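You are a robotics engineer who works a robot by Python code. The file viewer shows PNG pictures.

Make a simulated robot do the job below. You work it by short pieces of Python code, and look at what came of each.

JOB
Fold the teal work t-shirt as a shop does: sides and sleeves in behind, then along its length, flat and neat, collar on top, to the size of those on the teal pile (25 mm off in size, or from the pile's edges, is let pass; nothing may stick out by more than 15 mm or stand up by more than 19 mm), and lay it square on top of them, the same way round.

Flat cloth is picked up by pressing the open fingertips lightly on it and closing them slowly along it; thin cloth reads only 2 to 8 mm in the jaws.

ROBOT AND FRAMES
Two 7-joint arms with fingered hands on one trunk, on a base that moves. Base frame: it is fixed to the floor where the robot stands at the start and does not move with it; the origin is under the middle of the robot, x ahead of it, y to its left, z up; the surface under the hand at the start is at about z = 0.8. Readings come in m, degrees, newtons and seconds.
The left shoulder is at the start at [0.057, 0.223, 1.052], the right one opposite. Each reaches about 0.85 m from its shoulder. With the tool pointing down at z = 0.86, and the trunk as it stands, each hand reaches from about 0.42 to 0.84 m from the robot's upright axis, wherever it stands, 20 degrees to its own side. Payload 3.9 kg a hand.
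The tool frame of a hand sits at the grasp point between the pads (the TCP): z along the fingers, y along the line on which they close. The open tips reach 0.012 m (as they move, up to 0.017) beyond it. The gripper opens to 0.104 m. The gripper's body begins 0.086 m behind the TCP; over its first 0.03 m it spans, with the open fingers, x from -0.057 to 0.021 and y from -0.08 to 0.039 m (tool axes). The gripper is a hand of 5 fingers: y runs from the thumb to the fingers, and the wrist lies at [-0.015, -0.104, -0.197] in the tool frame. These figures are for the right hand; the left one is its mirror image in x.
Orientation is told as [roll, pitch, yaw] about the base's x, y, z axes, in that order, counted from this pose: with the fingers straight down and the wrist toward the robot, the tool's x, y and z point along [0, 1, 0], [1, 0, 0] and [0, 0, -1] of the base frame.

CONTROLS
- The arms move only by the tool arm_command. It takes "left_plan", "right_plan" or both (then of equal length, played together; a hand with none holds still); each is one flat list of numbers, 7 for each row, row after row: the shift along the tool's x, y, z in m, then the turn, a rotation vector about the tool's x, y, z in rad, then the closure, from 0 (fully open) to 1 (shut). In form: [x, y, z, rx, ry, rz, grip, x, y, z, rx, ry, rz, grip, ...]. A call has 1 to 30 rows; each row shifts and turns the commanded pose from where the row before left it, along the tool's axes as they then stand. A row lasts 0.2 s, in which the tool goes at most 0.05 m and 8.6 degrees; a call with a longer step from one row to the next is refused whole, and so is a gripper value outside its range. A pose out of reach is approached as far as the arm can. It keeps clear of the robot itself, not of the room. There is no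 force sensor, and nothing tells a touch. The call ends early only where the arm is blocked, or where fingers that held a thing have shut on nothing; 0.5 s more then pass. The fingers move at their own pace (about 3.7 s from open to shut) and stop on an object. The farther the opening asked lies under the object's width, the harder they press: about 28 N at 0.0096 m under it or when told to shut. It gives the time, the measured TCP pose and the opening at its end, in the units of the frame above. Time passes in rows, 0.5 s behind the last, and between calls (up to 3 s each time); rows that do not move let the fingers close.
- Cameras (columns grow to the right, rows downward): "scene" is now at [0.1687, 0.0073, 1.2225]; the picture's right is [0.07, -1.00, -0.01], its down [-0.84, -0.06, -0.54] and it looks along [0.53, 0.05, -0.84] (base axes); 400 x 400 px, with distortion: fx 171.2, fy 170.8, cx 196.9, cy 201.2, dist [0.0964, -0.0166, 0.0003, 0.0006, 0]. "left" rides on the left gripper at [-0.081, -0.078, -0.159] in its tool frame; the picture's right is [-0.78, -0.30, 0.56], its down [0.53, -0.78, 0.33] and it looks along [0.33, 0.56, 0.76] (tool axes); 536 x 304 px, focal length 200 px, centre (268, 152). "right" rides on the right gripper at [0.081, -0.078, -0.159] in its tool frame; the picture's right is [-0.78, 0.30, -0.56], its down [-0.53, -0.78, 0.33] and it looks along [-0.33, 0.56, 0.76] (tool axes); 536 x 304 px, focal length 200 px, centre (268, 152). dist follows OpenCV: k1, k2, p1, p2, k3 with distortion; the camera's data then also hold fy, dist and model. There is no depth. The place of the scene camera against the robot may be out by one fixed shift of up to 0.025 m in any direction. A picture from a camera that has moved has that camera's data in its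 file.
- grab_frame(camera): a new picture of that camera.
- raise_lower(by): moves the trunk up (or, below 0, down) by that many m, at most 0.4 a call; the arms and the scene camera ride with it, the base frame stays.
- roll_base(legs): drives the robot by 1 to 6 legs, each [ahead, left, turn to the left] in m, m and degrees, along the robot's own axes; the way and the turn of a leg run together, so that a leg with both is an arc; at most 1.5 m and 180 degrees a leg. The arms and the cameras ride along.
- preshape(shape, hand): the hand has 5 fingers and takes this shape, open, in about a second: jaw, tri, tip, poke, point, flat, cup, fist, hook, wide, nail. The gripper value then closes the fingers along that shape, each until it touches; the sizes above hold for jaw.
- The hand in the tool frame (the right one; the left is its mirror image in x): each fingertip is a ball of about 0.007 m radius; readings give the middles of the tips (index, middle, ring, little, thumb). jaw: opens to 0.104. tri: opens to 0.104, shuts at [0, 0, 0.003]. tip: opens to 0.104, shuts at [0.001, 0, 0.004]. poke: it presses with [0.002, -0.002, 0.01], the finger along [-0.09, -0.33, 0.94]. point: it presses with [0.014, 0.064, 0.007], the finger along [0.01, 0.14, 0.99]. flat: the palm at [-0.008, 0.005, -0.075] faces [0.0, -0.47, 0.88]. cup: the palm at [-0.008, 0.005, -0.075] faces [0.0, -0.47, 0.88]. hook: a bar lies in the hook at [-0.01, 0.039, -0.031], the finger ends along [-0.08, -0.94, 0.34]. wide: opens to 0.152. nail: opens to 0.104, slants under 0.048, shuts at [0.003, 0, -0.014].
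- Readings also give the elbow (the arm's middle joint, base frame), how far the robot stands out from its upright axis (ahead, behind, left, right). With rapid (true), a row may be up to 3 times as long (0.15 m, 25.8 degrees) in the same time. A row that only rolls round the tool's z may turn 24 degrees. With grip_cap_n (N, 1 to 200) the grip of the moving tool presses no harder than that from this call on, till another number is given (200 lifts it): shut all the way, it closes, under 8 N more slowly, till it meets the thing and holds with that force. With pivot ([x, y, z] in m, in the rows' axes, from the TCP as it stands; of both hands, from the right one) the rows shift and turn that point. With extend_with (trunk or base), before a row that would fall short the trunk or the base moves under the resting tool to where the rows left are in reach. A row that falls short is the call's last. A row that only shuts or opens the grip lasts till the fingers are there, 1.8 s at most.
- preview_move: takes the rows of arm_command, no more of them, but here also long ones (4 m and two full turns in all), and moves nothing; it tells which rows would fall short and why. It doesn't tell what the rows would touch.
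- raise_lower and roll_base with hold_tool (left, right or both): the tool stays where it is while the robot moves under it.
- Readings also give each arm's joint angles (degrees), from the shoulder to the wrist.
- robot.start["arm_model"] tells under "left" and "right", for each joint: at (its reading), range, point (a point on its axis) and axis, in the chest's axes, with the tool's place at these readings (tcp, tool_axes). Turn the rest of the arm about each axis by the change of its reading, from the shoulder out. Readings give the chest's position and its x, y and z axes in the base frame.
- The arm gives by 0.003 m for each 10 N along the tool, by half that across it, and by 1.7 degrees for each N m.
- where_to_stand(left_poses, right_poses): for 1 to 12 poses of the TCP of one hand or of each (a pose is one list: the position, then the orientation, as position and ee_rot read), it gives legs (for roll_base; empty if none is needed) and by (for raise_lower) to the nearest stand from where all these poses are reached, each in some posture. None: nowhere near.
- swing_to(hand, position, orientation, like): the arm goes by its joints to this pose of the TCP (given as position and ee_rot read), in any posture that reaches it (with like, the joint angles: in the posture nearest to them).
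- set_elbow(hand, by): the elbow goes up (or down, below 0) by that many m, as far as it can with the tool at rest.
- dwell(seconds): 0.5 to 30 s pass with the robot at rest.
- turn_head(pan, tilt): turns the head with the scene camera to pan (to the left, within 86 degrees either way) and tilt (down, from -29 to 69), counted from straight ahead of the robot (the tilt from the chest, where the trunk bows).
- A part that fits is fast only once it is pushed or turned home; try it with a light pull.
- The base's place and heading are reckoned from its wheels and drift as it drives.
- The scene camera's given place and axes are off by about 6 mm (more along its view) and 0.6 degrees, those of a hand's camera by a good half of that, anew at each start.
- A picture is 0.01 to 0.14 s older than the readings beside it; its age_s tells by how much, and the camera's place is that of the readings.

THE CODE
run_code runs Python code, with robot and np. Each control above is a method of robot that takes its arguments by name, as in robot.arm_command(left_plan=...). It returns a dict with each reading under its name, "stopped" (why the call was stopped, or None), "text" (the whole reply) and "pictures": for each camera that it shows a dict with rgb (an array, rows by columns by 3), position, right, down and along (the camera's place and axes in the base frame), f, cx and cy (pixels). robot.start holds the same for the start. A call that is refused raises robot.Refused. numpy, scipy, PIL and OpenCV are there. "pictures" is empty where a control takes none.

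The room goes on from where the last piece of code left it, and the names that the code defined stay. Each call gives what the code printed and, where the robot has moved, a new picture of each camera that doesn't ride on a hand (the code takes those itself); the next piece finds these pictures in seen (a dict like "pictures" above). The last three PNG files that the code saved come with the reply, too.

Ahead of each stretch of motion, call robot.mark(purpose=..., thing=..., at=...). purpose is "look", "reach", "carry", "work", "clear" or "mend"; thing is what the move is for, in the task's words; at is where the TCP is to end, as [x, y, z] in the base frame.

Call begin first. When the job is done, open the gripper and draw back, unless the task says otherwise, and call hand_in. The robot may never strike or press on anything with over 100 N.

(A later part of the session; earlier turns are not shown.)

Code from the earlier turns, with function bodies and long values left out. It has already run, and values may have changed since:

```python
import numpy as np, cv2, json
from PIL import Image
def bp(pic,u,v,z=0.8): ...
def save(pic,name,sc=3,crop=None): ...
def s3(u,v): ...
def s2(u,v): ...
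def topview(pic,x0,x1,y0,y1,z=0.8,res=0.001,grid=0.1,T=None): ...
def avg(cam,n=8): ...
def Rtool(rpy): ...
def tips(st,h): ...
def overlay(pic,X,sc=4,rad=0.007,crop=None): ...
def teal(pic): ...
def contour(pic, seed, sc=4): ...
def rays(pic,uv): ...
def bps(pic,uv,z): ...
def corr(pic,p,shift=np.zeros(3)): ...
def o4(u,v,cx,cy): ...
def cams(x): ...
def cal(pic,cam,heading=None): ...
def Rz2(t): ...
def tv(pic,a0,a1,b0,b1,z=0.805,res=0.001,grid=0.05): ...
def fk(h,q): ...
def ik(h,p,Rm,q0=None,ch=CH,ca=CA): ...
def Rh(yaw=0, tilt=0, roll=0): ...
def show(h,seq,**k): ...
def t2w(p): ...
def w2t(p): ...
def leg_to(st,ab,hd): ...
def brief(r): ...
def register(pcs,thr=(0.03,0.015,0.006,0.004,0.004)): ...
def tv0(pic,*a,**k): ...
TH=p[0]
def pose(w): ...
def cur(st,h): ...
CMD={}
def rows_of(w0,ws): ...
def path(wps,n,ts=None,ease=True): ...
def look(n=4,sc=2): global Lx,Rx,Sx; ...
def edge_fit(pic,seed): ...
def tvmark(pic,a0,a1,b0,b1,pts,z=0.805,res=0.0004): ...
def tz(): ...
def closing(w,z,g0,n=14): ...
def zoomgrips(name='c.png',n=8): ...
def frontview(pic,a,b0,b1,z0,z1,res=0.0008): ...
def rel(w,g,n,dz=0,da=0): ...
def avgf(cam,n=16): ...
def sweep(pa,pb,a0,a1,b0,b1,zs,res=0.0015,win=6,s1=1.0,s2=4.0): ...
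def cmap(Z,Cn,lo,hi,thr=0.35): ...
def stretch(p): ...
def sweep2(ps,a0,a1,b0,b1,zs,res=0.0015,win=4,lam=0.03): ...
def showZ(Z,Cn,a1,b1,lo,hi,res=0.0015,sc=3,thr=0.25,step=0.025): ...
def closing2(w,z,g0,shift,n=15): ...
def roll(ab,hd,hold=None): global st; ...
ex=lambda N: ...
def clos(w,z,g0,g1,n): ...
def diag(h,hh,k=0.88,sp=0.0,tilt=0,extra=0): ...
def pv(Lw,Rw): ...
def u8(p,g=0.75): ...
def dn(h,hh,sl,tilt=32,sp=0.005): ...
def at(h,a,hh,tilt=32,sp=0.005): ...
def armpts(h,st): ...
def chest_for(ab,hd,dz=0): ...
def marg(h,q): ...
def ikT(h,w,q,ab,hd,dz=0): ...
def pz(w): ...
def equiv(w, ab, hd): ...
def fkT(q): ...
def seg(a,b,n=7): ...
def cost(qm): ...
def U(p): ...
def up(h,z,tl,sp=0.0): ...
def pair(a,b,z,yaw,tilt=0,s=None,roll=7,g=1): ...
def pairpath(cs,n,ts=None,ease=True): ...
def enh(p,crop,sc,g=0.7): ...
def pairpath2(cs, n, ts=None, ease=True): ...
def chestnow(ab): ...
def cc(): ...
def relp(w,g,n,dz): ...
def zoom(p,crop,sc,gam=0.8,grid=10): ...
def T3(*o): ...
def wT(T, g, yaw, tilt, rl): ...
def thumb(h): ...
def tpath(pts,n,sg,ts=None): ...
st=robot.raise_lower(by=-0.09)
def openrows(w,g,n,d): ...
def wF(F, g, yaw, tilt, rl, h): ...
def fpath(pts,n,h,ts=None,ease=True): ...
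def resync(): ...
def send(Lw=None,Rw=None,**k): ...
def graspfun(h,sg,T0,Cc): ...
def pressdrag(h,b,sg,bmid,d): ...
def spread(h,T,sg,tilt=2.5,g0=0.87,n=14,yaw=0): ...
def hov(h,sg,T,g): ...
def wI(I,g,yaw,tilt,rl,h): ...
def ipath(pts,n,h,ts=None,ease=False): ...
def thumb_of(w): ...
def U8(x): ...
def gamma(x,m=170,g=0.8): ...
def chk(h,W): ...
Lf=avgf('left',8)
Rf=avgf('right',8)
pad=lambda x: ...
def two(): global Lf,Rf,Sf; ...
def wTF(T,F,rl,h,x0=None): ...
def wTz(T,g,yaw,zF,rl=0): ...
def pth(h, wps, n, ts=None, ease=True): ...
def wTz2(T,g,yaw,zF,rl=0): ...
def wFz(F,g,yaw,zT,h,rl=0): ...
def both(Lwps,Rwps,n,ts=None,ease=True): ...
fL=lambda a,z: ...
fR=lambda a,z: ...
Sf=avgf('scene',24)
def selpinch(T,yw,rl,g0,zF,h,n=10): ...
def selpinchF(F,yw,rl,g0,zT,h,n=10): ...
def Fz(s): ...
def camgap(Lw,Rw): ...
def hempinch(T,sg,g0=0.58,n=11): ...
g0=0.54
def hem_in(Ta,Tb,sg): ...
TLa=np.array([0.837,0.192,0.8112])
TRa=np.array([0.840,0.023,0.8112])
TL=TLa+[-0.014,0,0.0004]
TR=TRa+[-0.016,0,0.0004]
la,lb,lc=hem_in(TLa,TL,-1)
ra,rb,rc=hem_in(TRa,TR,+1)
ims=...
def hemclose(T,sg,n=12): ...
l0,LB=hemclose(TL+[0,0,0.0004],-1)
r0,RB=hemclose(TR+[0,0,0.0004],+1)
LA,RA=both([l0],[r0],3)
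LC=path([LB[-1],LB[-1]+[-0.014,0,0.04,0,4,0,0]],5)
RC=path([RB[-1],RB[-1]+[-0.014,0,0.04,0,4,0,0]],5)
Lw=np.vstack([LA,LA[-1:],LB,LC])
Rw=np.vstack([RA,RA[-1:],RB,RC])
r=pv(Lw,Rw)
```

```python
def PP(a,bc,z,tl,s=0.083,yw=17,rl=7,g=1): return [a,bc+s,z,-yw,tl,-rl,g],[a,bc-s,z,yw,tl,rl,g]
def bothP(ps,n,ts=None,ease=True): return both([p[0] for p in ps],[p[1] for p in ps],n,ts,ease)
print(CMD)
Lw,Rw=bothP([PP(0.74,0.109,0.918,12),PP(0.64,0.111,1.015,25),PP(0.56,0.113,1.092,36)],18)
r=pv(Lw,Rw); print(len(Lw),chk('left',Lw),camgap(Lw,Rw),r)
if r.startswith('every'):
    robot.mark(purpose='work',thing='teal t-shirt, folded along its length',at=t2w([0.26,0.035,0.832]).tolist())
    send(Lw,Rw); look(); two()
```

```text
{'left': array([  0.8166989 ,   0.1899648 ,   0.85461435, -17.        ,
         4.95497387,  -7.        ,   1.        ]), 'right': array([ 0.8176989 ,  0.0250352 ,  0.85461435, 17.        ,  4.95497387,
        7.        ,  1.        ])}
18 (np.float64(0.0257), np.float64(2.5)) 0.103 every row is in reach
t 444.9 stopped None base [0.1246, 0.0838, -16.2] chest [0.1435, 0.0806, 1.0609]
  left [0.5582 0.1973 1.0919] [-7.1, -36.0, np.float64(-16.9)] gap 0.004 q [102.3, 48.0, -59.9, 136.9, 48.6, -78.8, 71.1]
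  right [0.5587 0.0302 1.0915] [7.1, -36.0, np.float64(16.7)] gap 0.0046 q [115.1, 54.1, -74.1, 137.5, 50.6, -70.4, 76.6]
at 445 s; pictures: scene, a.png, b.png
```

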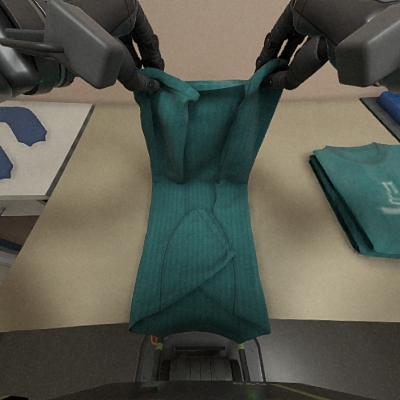

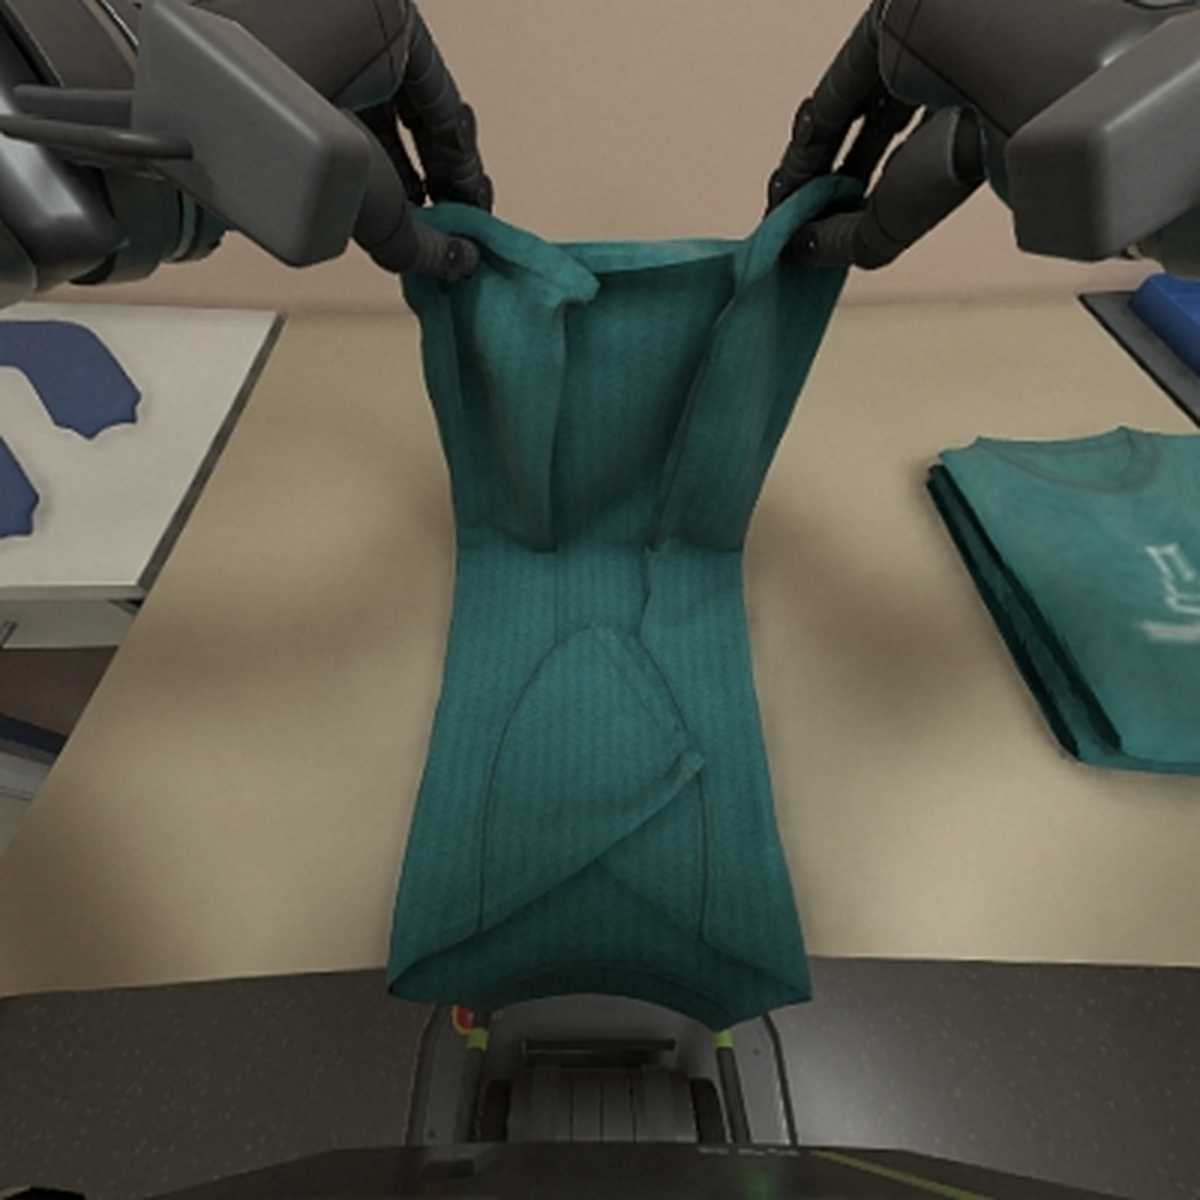

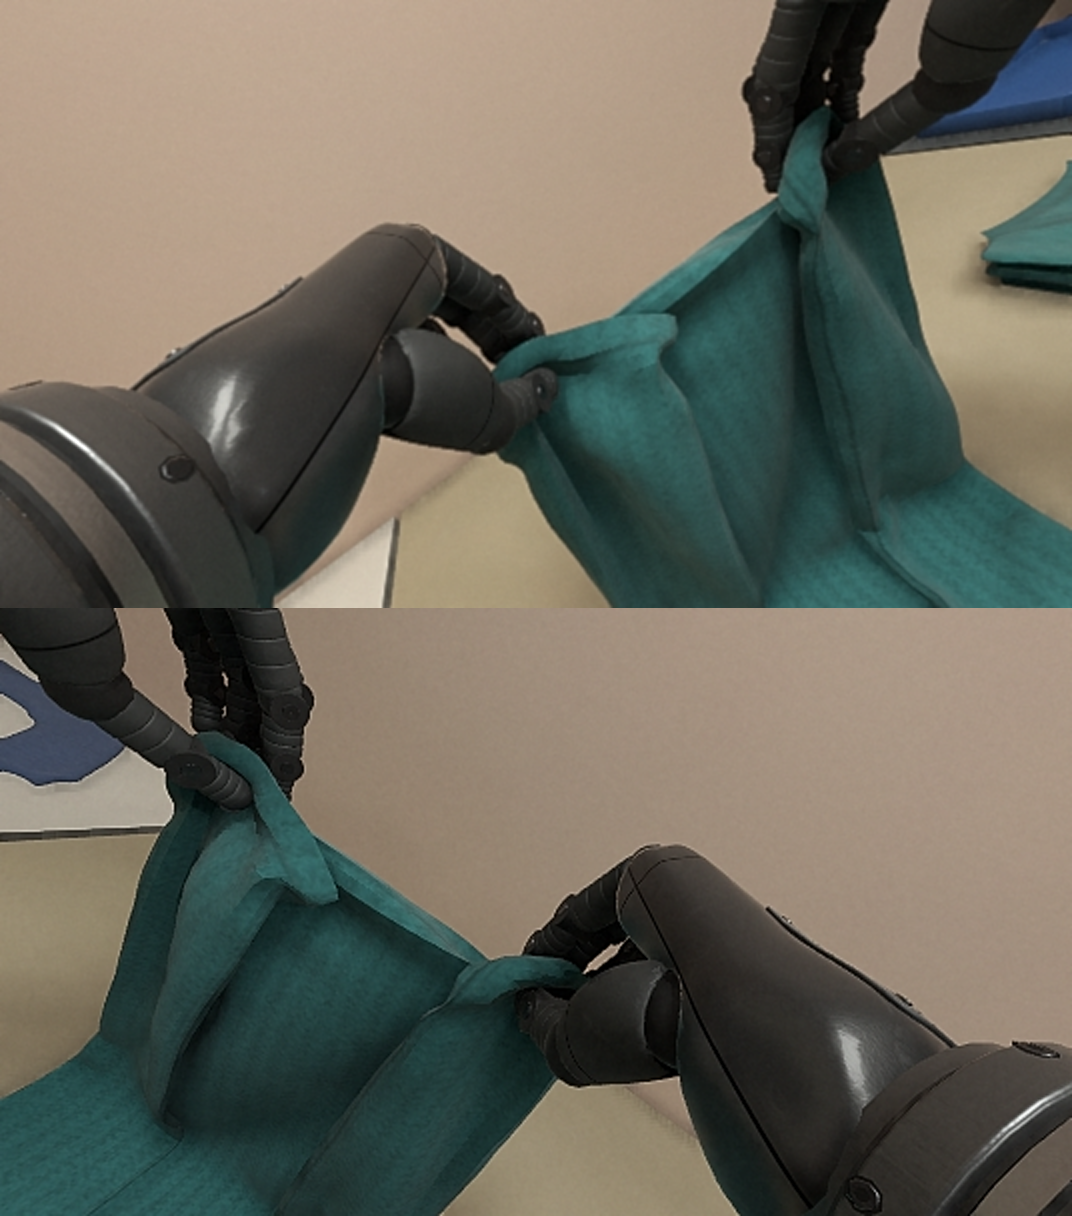

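```python
keep={h:CMD[h].copy() for h in CMD}
roll([-0.265,0.118],0,hold='both')
print(w2t(np.r_[st['robot x, y, heading'][:2],0]),st['robot x, y, heading'][2]-TH); print(CMD)
look(); two()
Image.fromarray(gamma(tv(Sf,0.18,0.62,-0.08,0.32,z=0.81,res=0.0006),m=150,g=1.0)).save('c.png')
```

```text
t 453.2 stopped None base [-0.218, 0.1924, -16.9] chest [-0.2007, 0.1852, 1.0604]
  left [0.5546 0.2013 1.0916] [-7.0, -36.1, np.float64(-16.7)] gap 0.004 q [103.6, 13.8, -64.5, 42.8, 66.3, -37.4, 12.1]
  right [0.5559 0.0336 1.0911] [7.1, -36.0, np.float64(17.3)] gap 0.0046 q [107.8, 16.2, -77.1, 42.3, 78.6, -32.9, 11.4]
[-0.26659587  0.12356218  0.        ] -0.43596523613782523
{'left': array([  0.55464477,   0.20130023,   1.0916    , -16.73596524,
        36.1       ,  -7.        ,   1.        ]), 'right': array([5.55929415e-01, 3.35877412e-02, 1.09110000e+00, 1.72640348e+01,
       3.60000000e+01, 7.10000000e+00, 1.00000000e+00])}
at 454 s; pictures: scene, a.png, b.png, c.png
```

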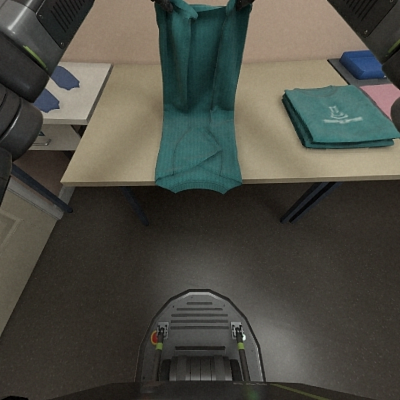

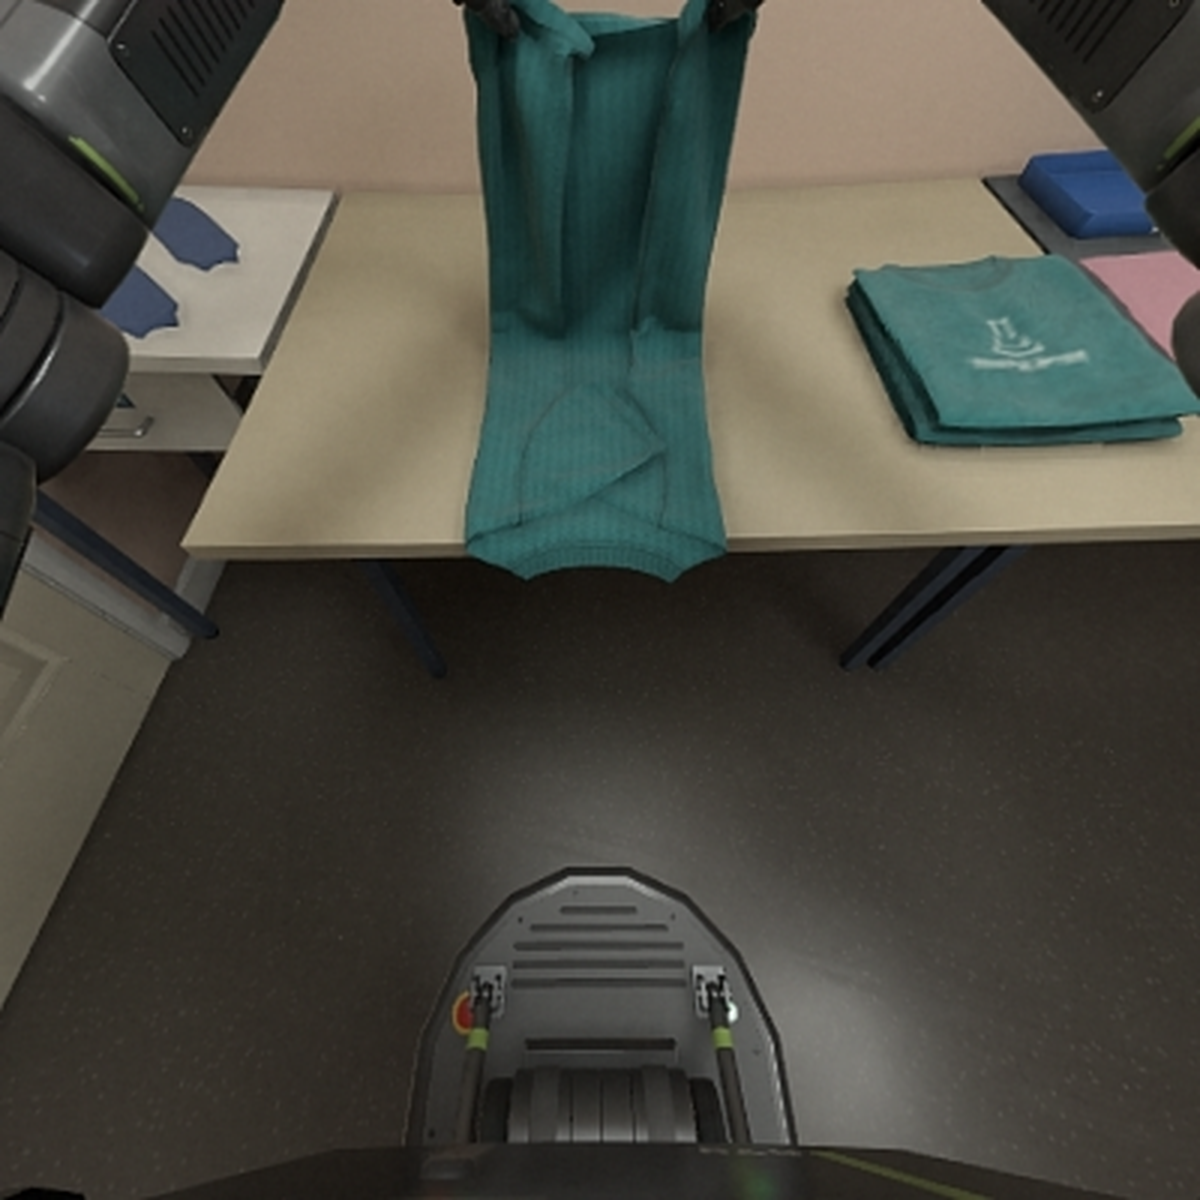

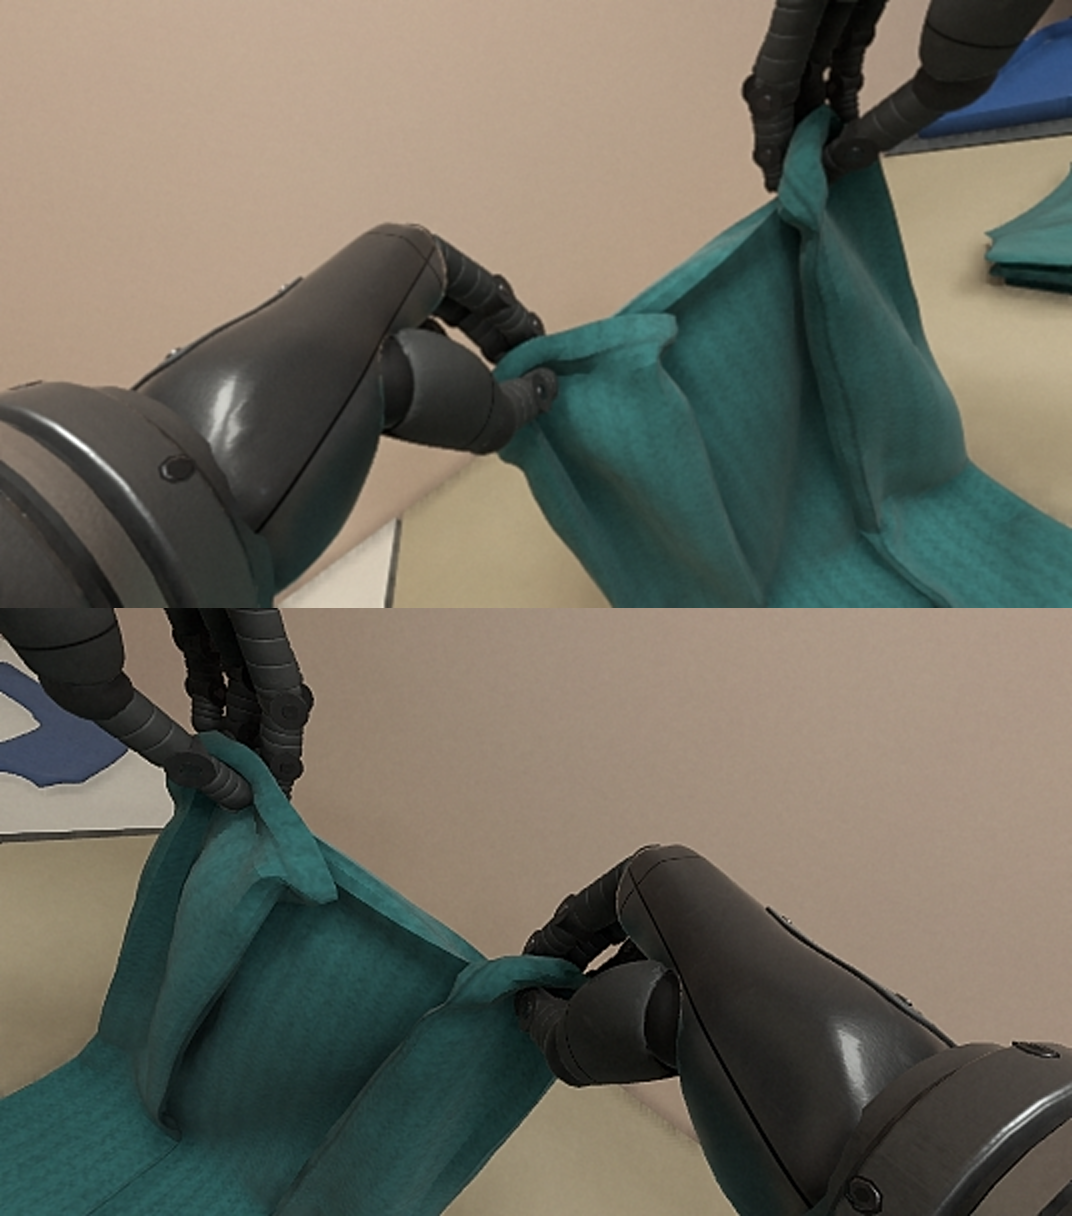

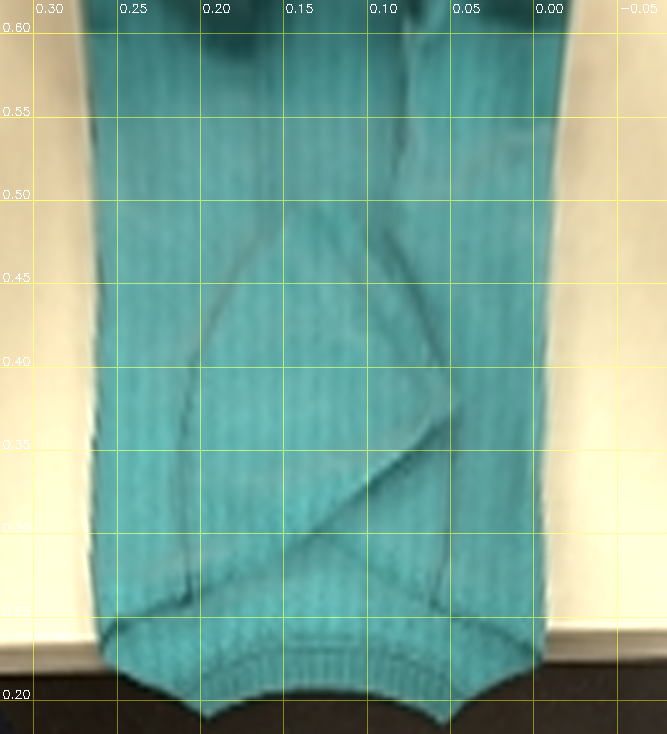

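```python
Lw,Rw=bothP([PP(0.49,0.118,1.075,38,s=0.084),PP(0.42,0.119,1.012,41,s=0.084),PP(0.345,0.119,0.932,44,s=0.084)],14)
r=pv(Lw,Rw); print(len(Lw),chk('left',Lw),camgap(Lw,Rw),r)
if r.startswith('every'):
    send(Lw,Rw); look(); two()
```

```text
14 (np.float64(0.0266), np.float64(0.83)) 0.146 every row is in reach
t 457.4 stopped None base [-0.2179, 0.1924, -16.9] chest [-0.2027, 0.1857, 1.0605]
  left [0.3444 0.2028 0.9322] [-7.2, -44.1, np.float64(-16.8)] gap 0.0 q [67.6, 43.3, -61.2, 115.1, 8.4, -46.7, 66.1]
  right [0.3442 0.0348 0.9315] [7.0, -43.9, np.float64(16.9)] gap 0.0046 q [77.0, 47.2, -73.0, 115.4, 5.8, -45.4, 76.6]
at 458 s; pictures: scene, a.png, b.png
```

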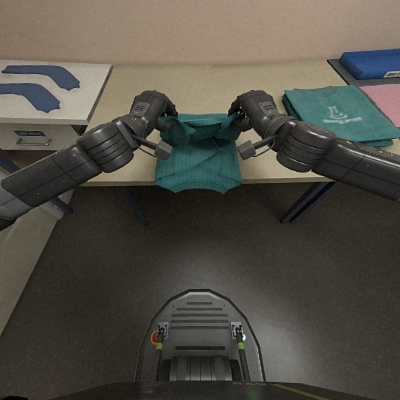

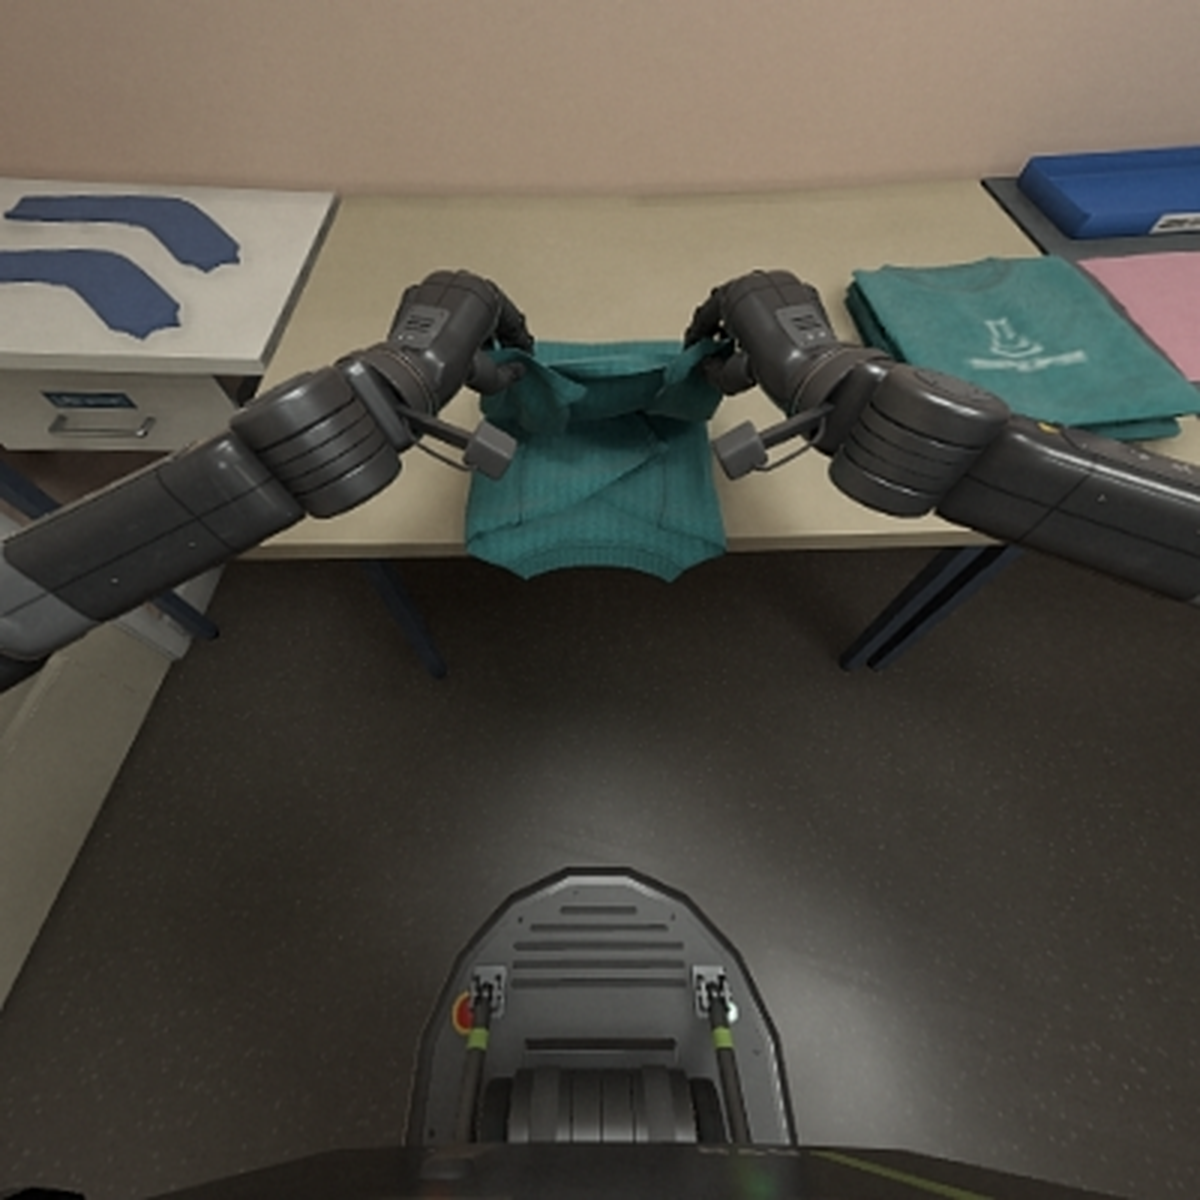

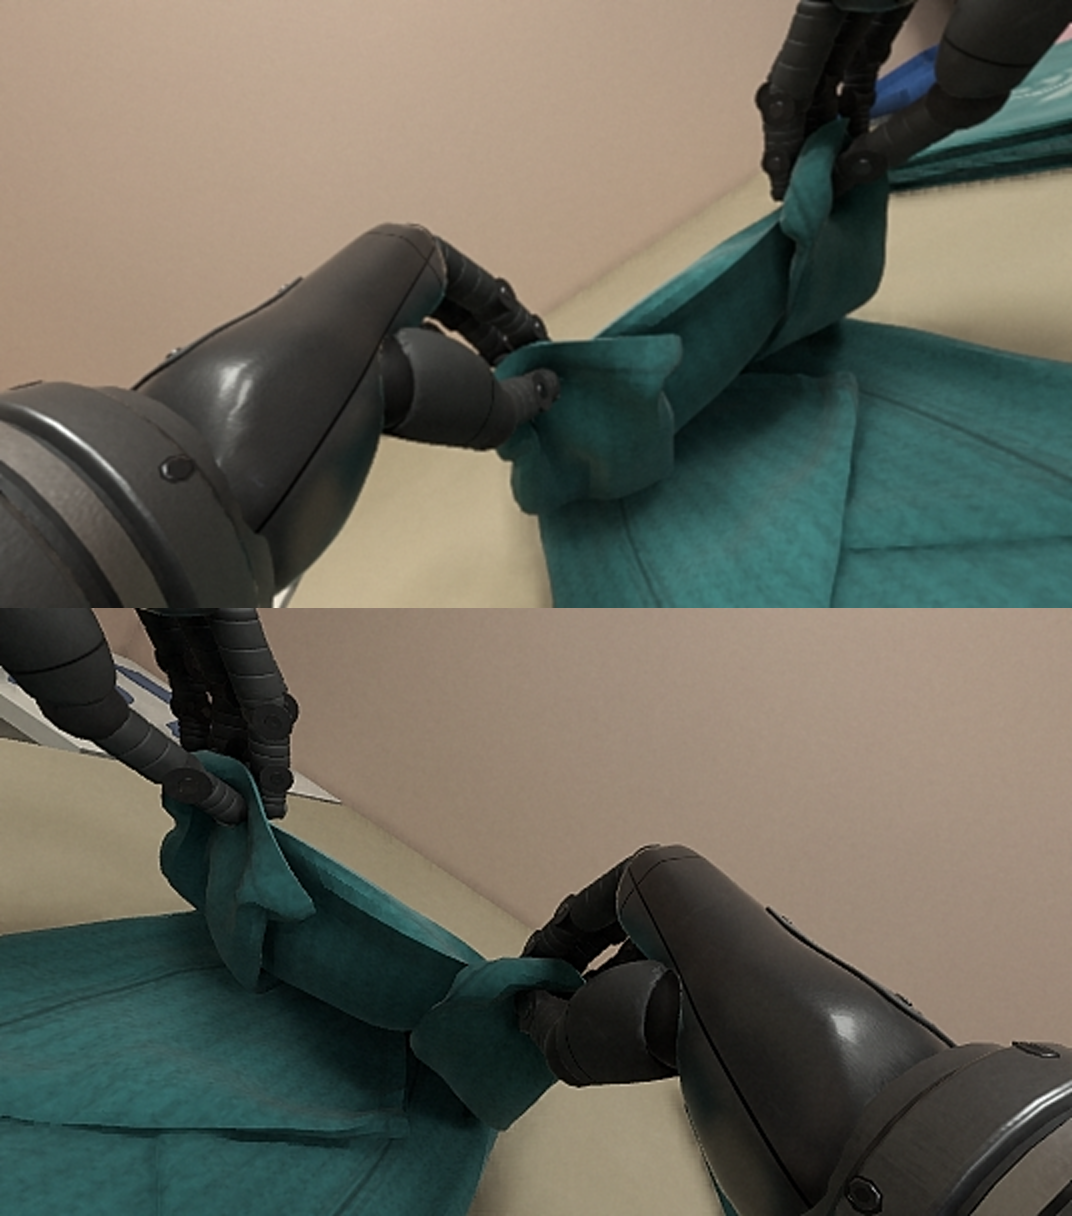

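```python
Image.fromarray(np.hstack([zoom(Lf,(230,130,390,270),6,gam=0.7),zoom(Rf,(60,50,220,190),6,gam=0.6)])).save('e.png')
Image.fromarray(zoom(Sf,(150,100,255,200),10,gam=0.8)).save('d.png')
for z in(0.82,0.83,0.84): print(z,w2t(bp(Sf,202,114.0,z=z)).round(4))
print('table edge',w2t(bp(Sf,140,181.0,z=0.8)).round(4),w2t(bp(Sf,260,179.0,z=0.8)).round(4))
```

```text
0.82 [0.5633 0.1102 0.82  ]
0.83 [0.5469 0.1107 0.83  ]
0.84 [0.5306 0.1113 0.84  ]
table edge [0.2405 0.3093 0.8   ] [ 0.248  -0.0679  0.8   ]
at 458 s; pictures: e.png, d.png
```

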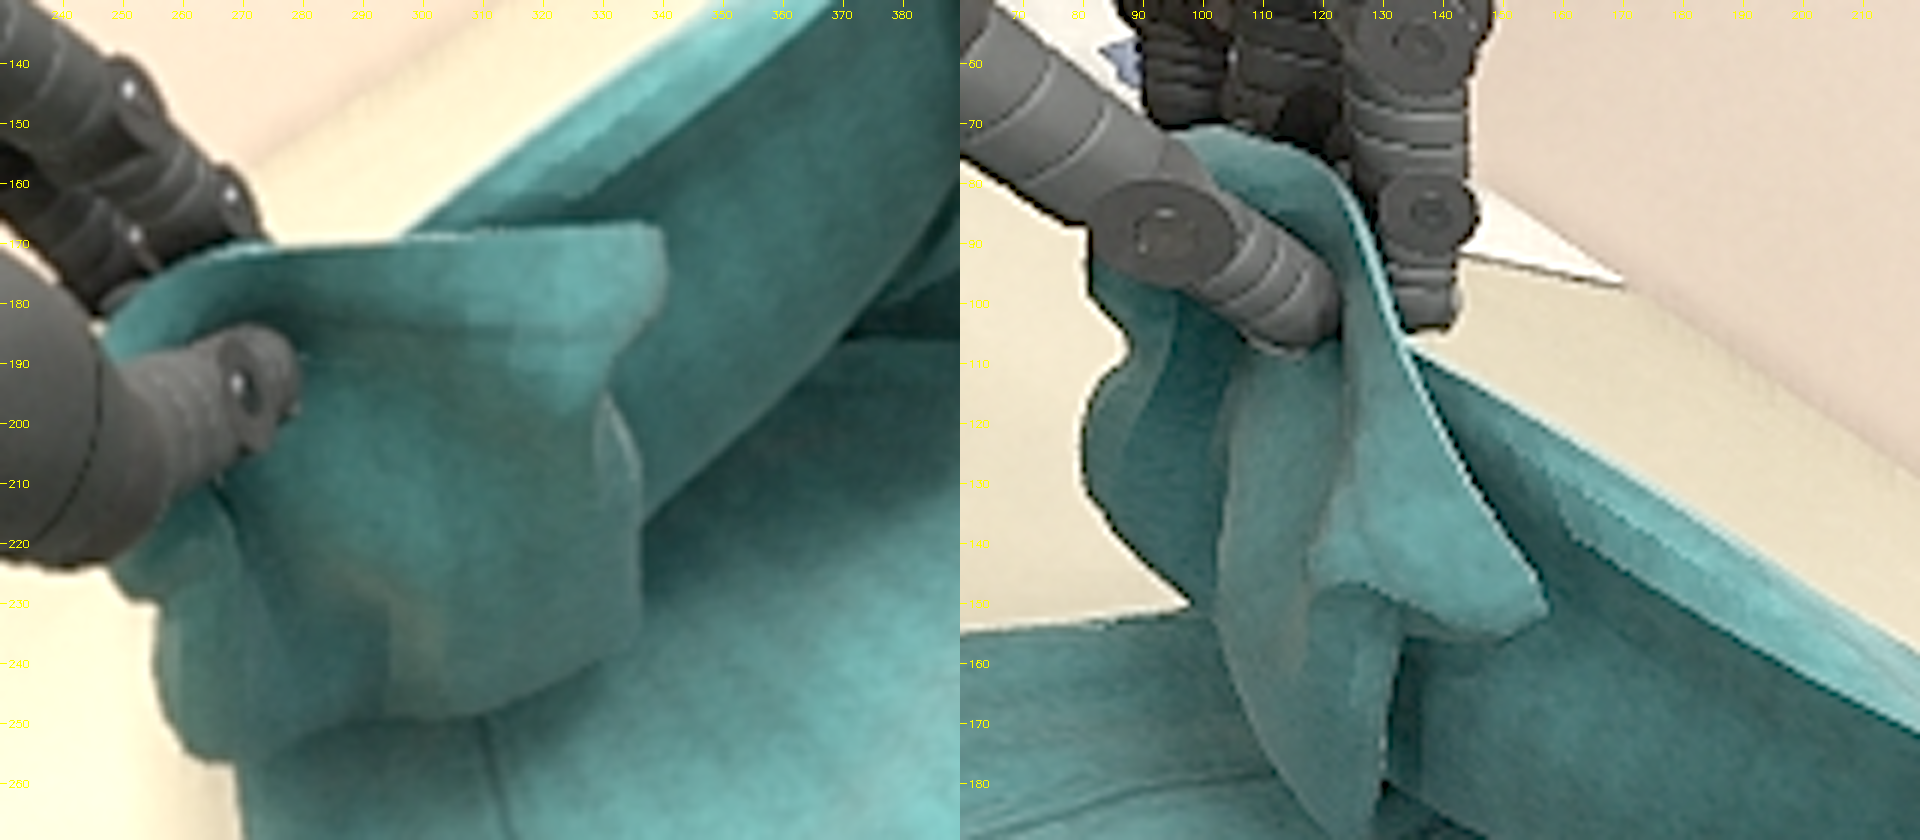

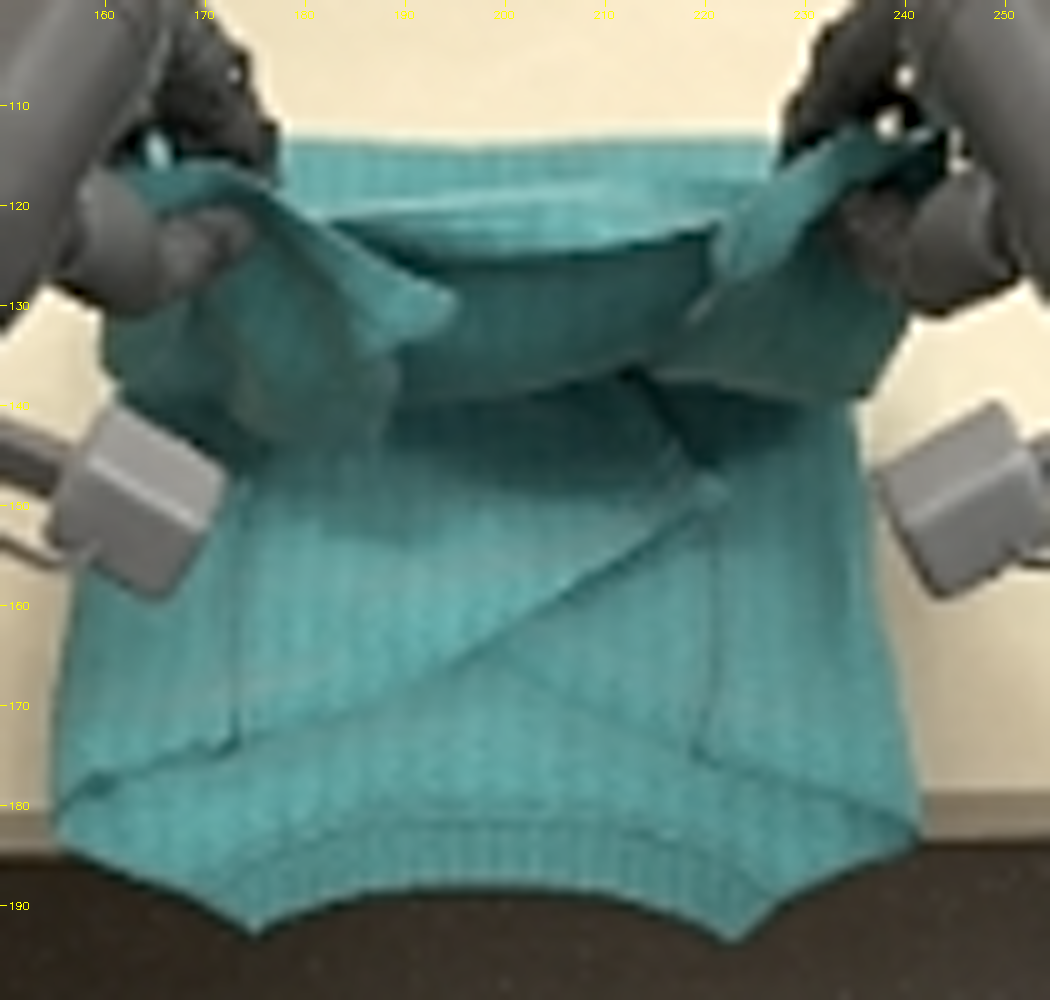

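```python
def PP2(a,bc,z,tl,dl=0,s=0.084,yw=17,rl=7,g=1): return [a+dl,bc+s,z,-yw,tl,-rl,g],[a,bc-s,z,yw,tl,rl,g]
Lw,Rw=bothP([PP2(0.30,0.119,0.905,45,-0.003),PP2(0.27,0.119,0.866,46,-0.006),PP2(0.259,0.119,0.838,46,-0.007)],10)
r=pv(Lw,Rw); print(len(Lw),chk('left',Lw),camgap(Lw,Rw),r)
if r.startswith('every'):
    send(Lw,Rw); look(); two(); tz()
    Image.fromarray(zoom(Sf,(140,100,260,200),10,gam=0.8)).save('d.png')
    for z in(0.83,): print(z,[w2t(bp(Sf,202,v,z=z)).round(4) for v in(114,116,118)])
```

```text
10 (np.float64(0.0183), np.float64(0.45)) 0.152 every row is in reach
t 460.3 stopped None base [-0.2179, 0.1924, -16.9] chest [-0.2033, 0.186, 1.0602]
  left [0.2519 0.2028 0.8373] [-6.7, -46.0, np.float64(-17.0)] gap 0.0 q [44.1, 47.2, -60.6, 127.2, -19.7, -47.3, 77.0]
  right [0.2585 0.035  0.8376] [7.0, -45.8, np.float64(17.0)] gap 0.0046 q [56.6, 51.4, -74.3, 126.3, -22.6, -49.1, 88.9]
left [[0.2575, 0.1933, 0.8399], [0.2641, 0.2113, 0.8391], [0.2641, 0.2285, 0.8347], [0.262, 0.2457, 0.8441], [0.2493, 0.2021, 0.8324]]
right [[0.267, 0.0426, 0.8442], [0.2748, 0.0285, 0.843], [0.2732, 0.0118, 0.8383], [0.2709, -0.0062, 0.8476], [0.2585, 0.0313, 0.8379]]
0.83 [array([0.5464, 0.1107, 0.83  ]), array([0.5337, 0.1109, 0.83  ]), array([0.5213, 0.111 , 0.83  ])]
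at 462 s; pictures: scene, a.png, b.png, d.png
```

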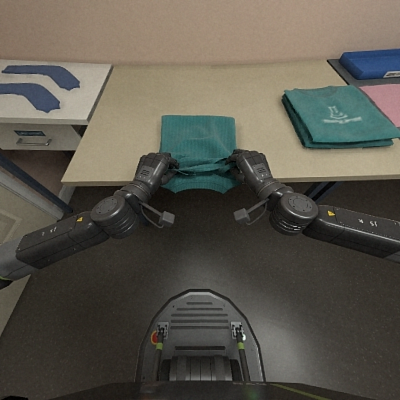

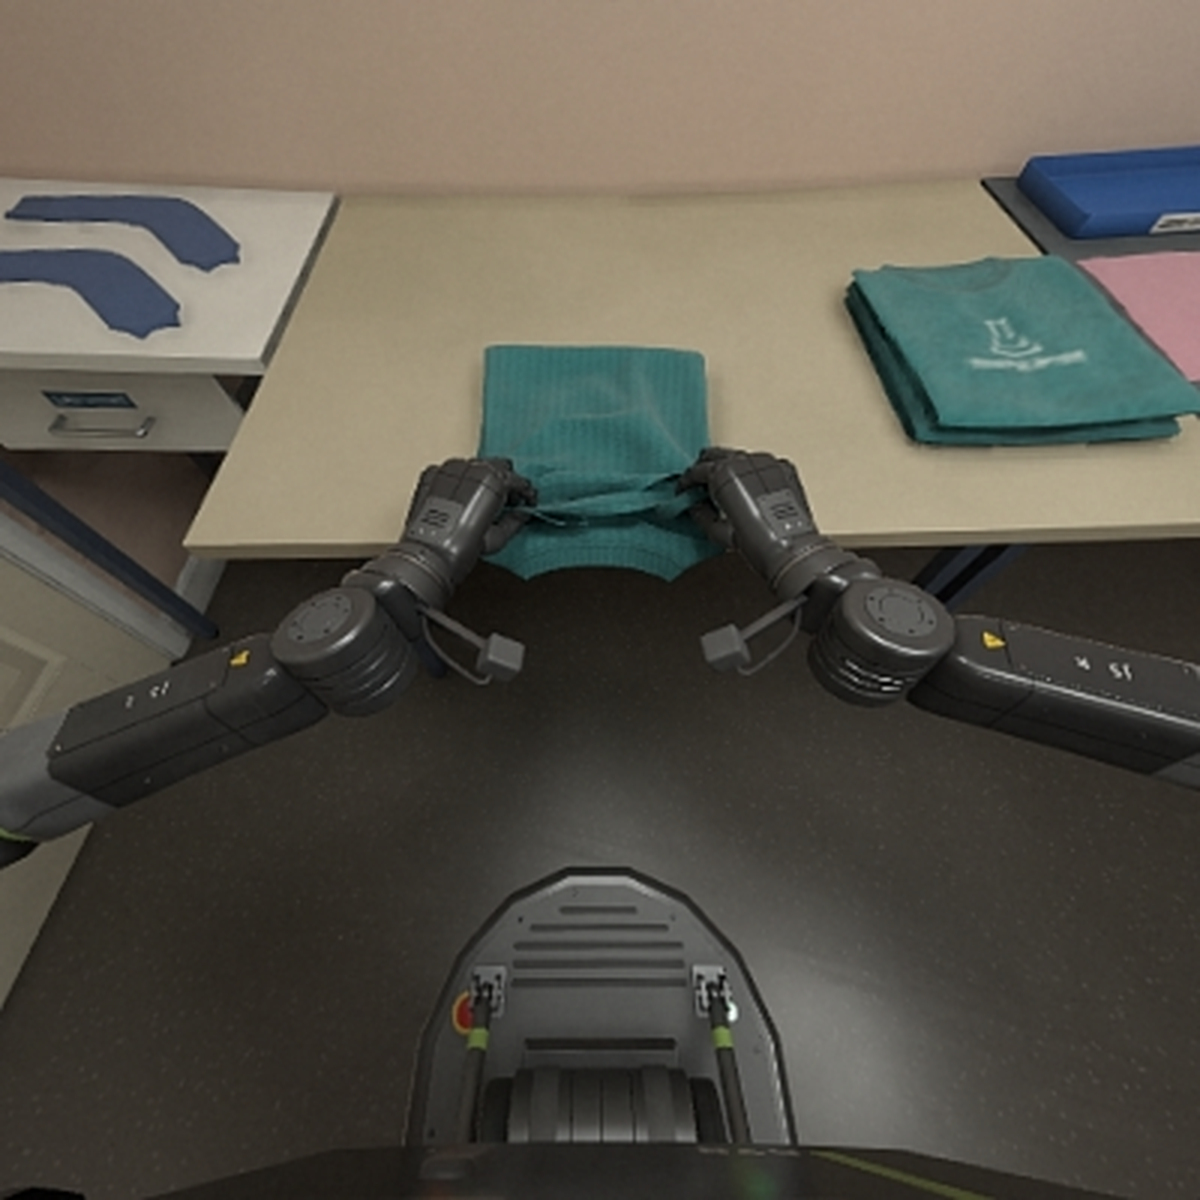

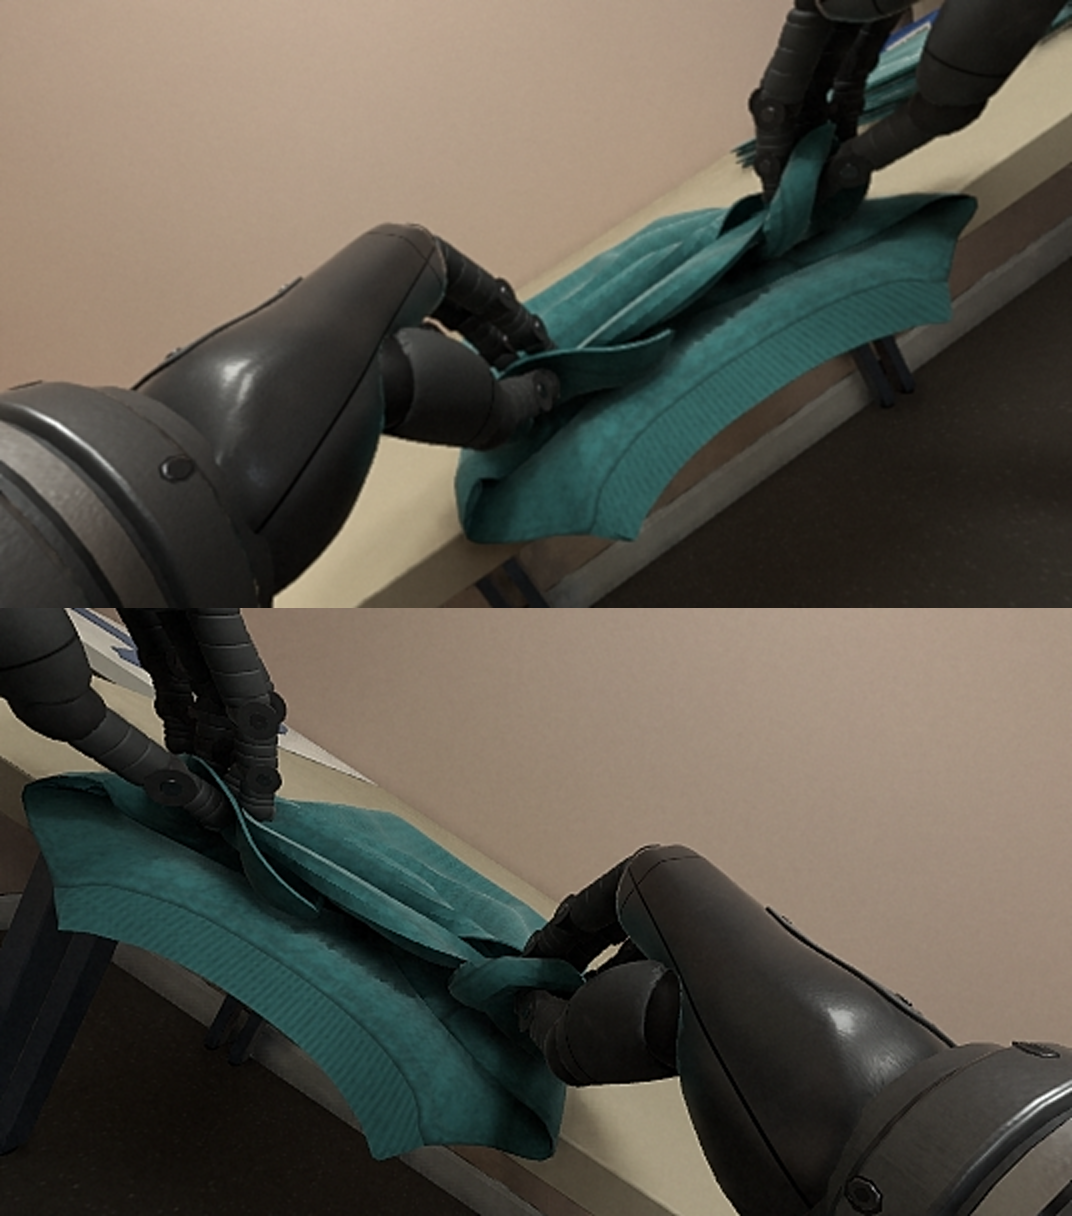

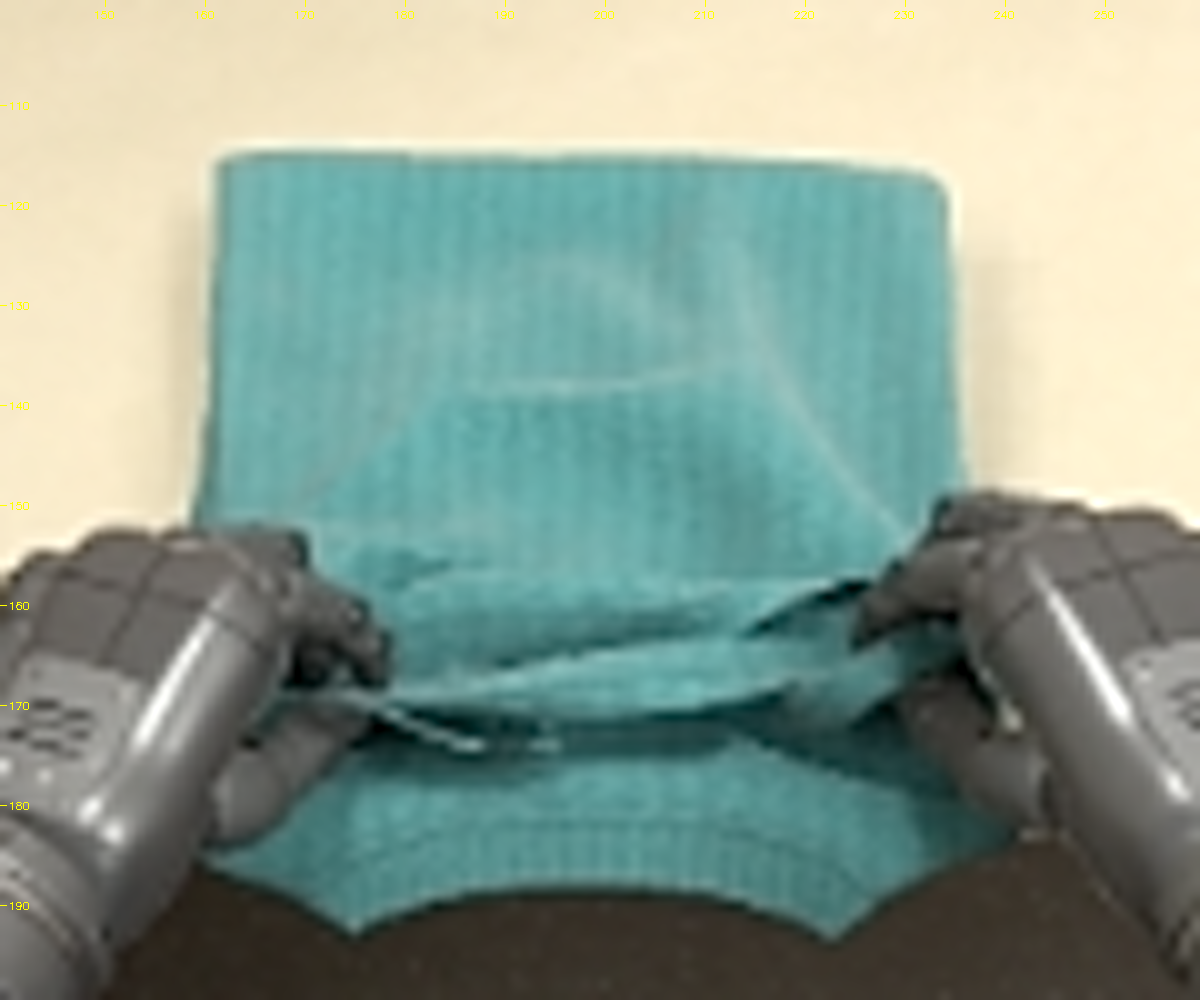

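```python
def rel_rows(h):
    w=CMD[h].copy(); T=thumb_of(w)
    return np.array([wT(T+[-da,0,-0.001],g,w[3],w[4],w[5]) for g,da in((0.93,0),(0.86,0),(0.79,0.003),(0.75,0.015),(0.75,0.032),(0.75,0.044))])
LA,RA=rel_rows('left'),rel_rows('right')
LB=path([LA[-1],LA[-1]+[0,0.01,0.04,2,-12,0,0],[0.30,0.245,0.893,-11,-5,-5,0.65],[0.345,0.255,0.893,-10,-22,-5,0.65]],14,ts=[0,0.25,0.7,1])
RB=path([RA[-1],RA[-1]+[0,-0.01,0.04,-2,-12,0,0],[0.30,0.005,0.893,11,-5,5,0.65],[0.345,-0.005,0.893,10,-22,5,0.65]],14,ts=[0,0.25,0.7,1])
Lw=np.vstack([LA,LB]); Rw=np.vstack([RA,RB])
r=pv(Lw,Rw); print(len(Lw),chk('left',Lw),chk('right',Rw),camgap(Lw,Rw),r)
if r.startswith('every'):
    robot.mark(purpose='clear',thing='hem of the teal t-shirt',at=t2w(RB[-1][:3]).tolist())
    send(Lw,Rw); look(); two()
    Z,Cn=sweep2([Rf,Lf],0.19,0.57,-0.04,0.29,np.arange(0.798,0.865,0.001),res=0.001,win=3,lam=0.01)
    Image.fromarray(showZ(Z,Cn,0.57,0.29,0.8,0.855,res=0.001,sc=4,step=0.0125)).save('d.png')
```

```text
20 (np.float64(0.0244), np.float64(9.21)) (np.float64(0.0217), np.float64(9.21)) 0.132 every row is in reach
Traceback (most recent call last):
  File "code182", line 11, in <module>
    send(Lw,Rw); look(); two()
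    ~~~~^^^^^^^
  File "code107", line 7, in send
    r=_send0(Lw,Rw,**k)
  File "code11", line 26, in send
    r=robot.arm_command(**a,**k); st=r
Refused: row 13 steps farther than a row can; nothing moved
at 462 s; pictures: scene
```

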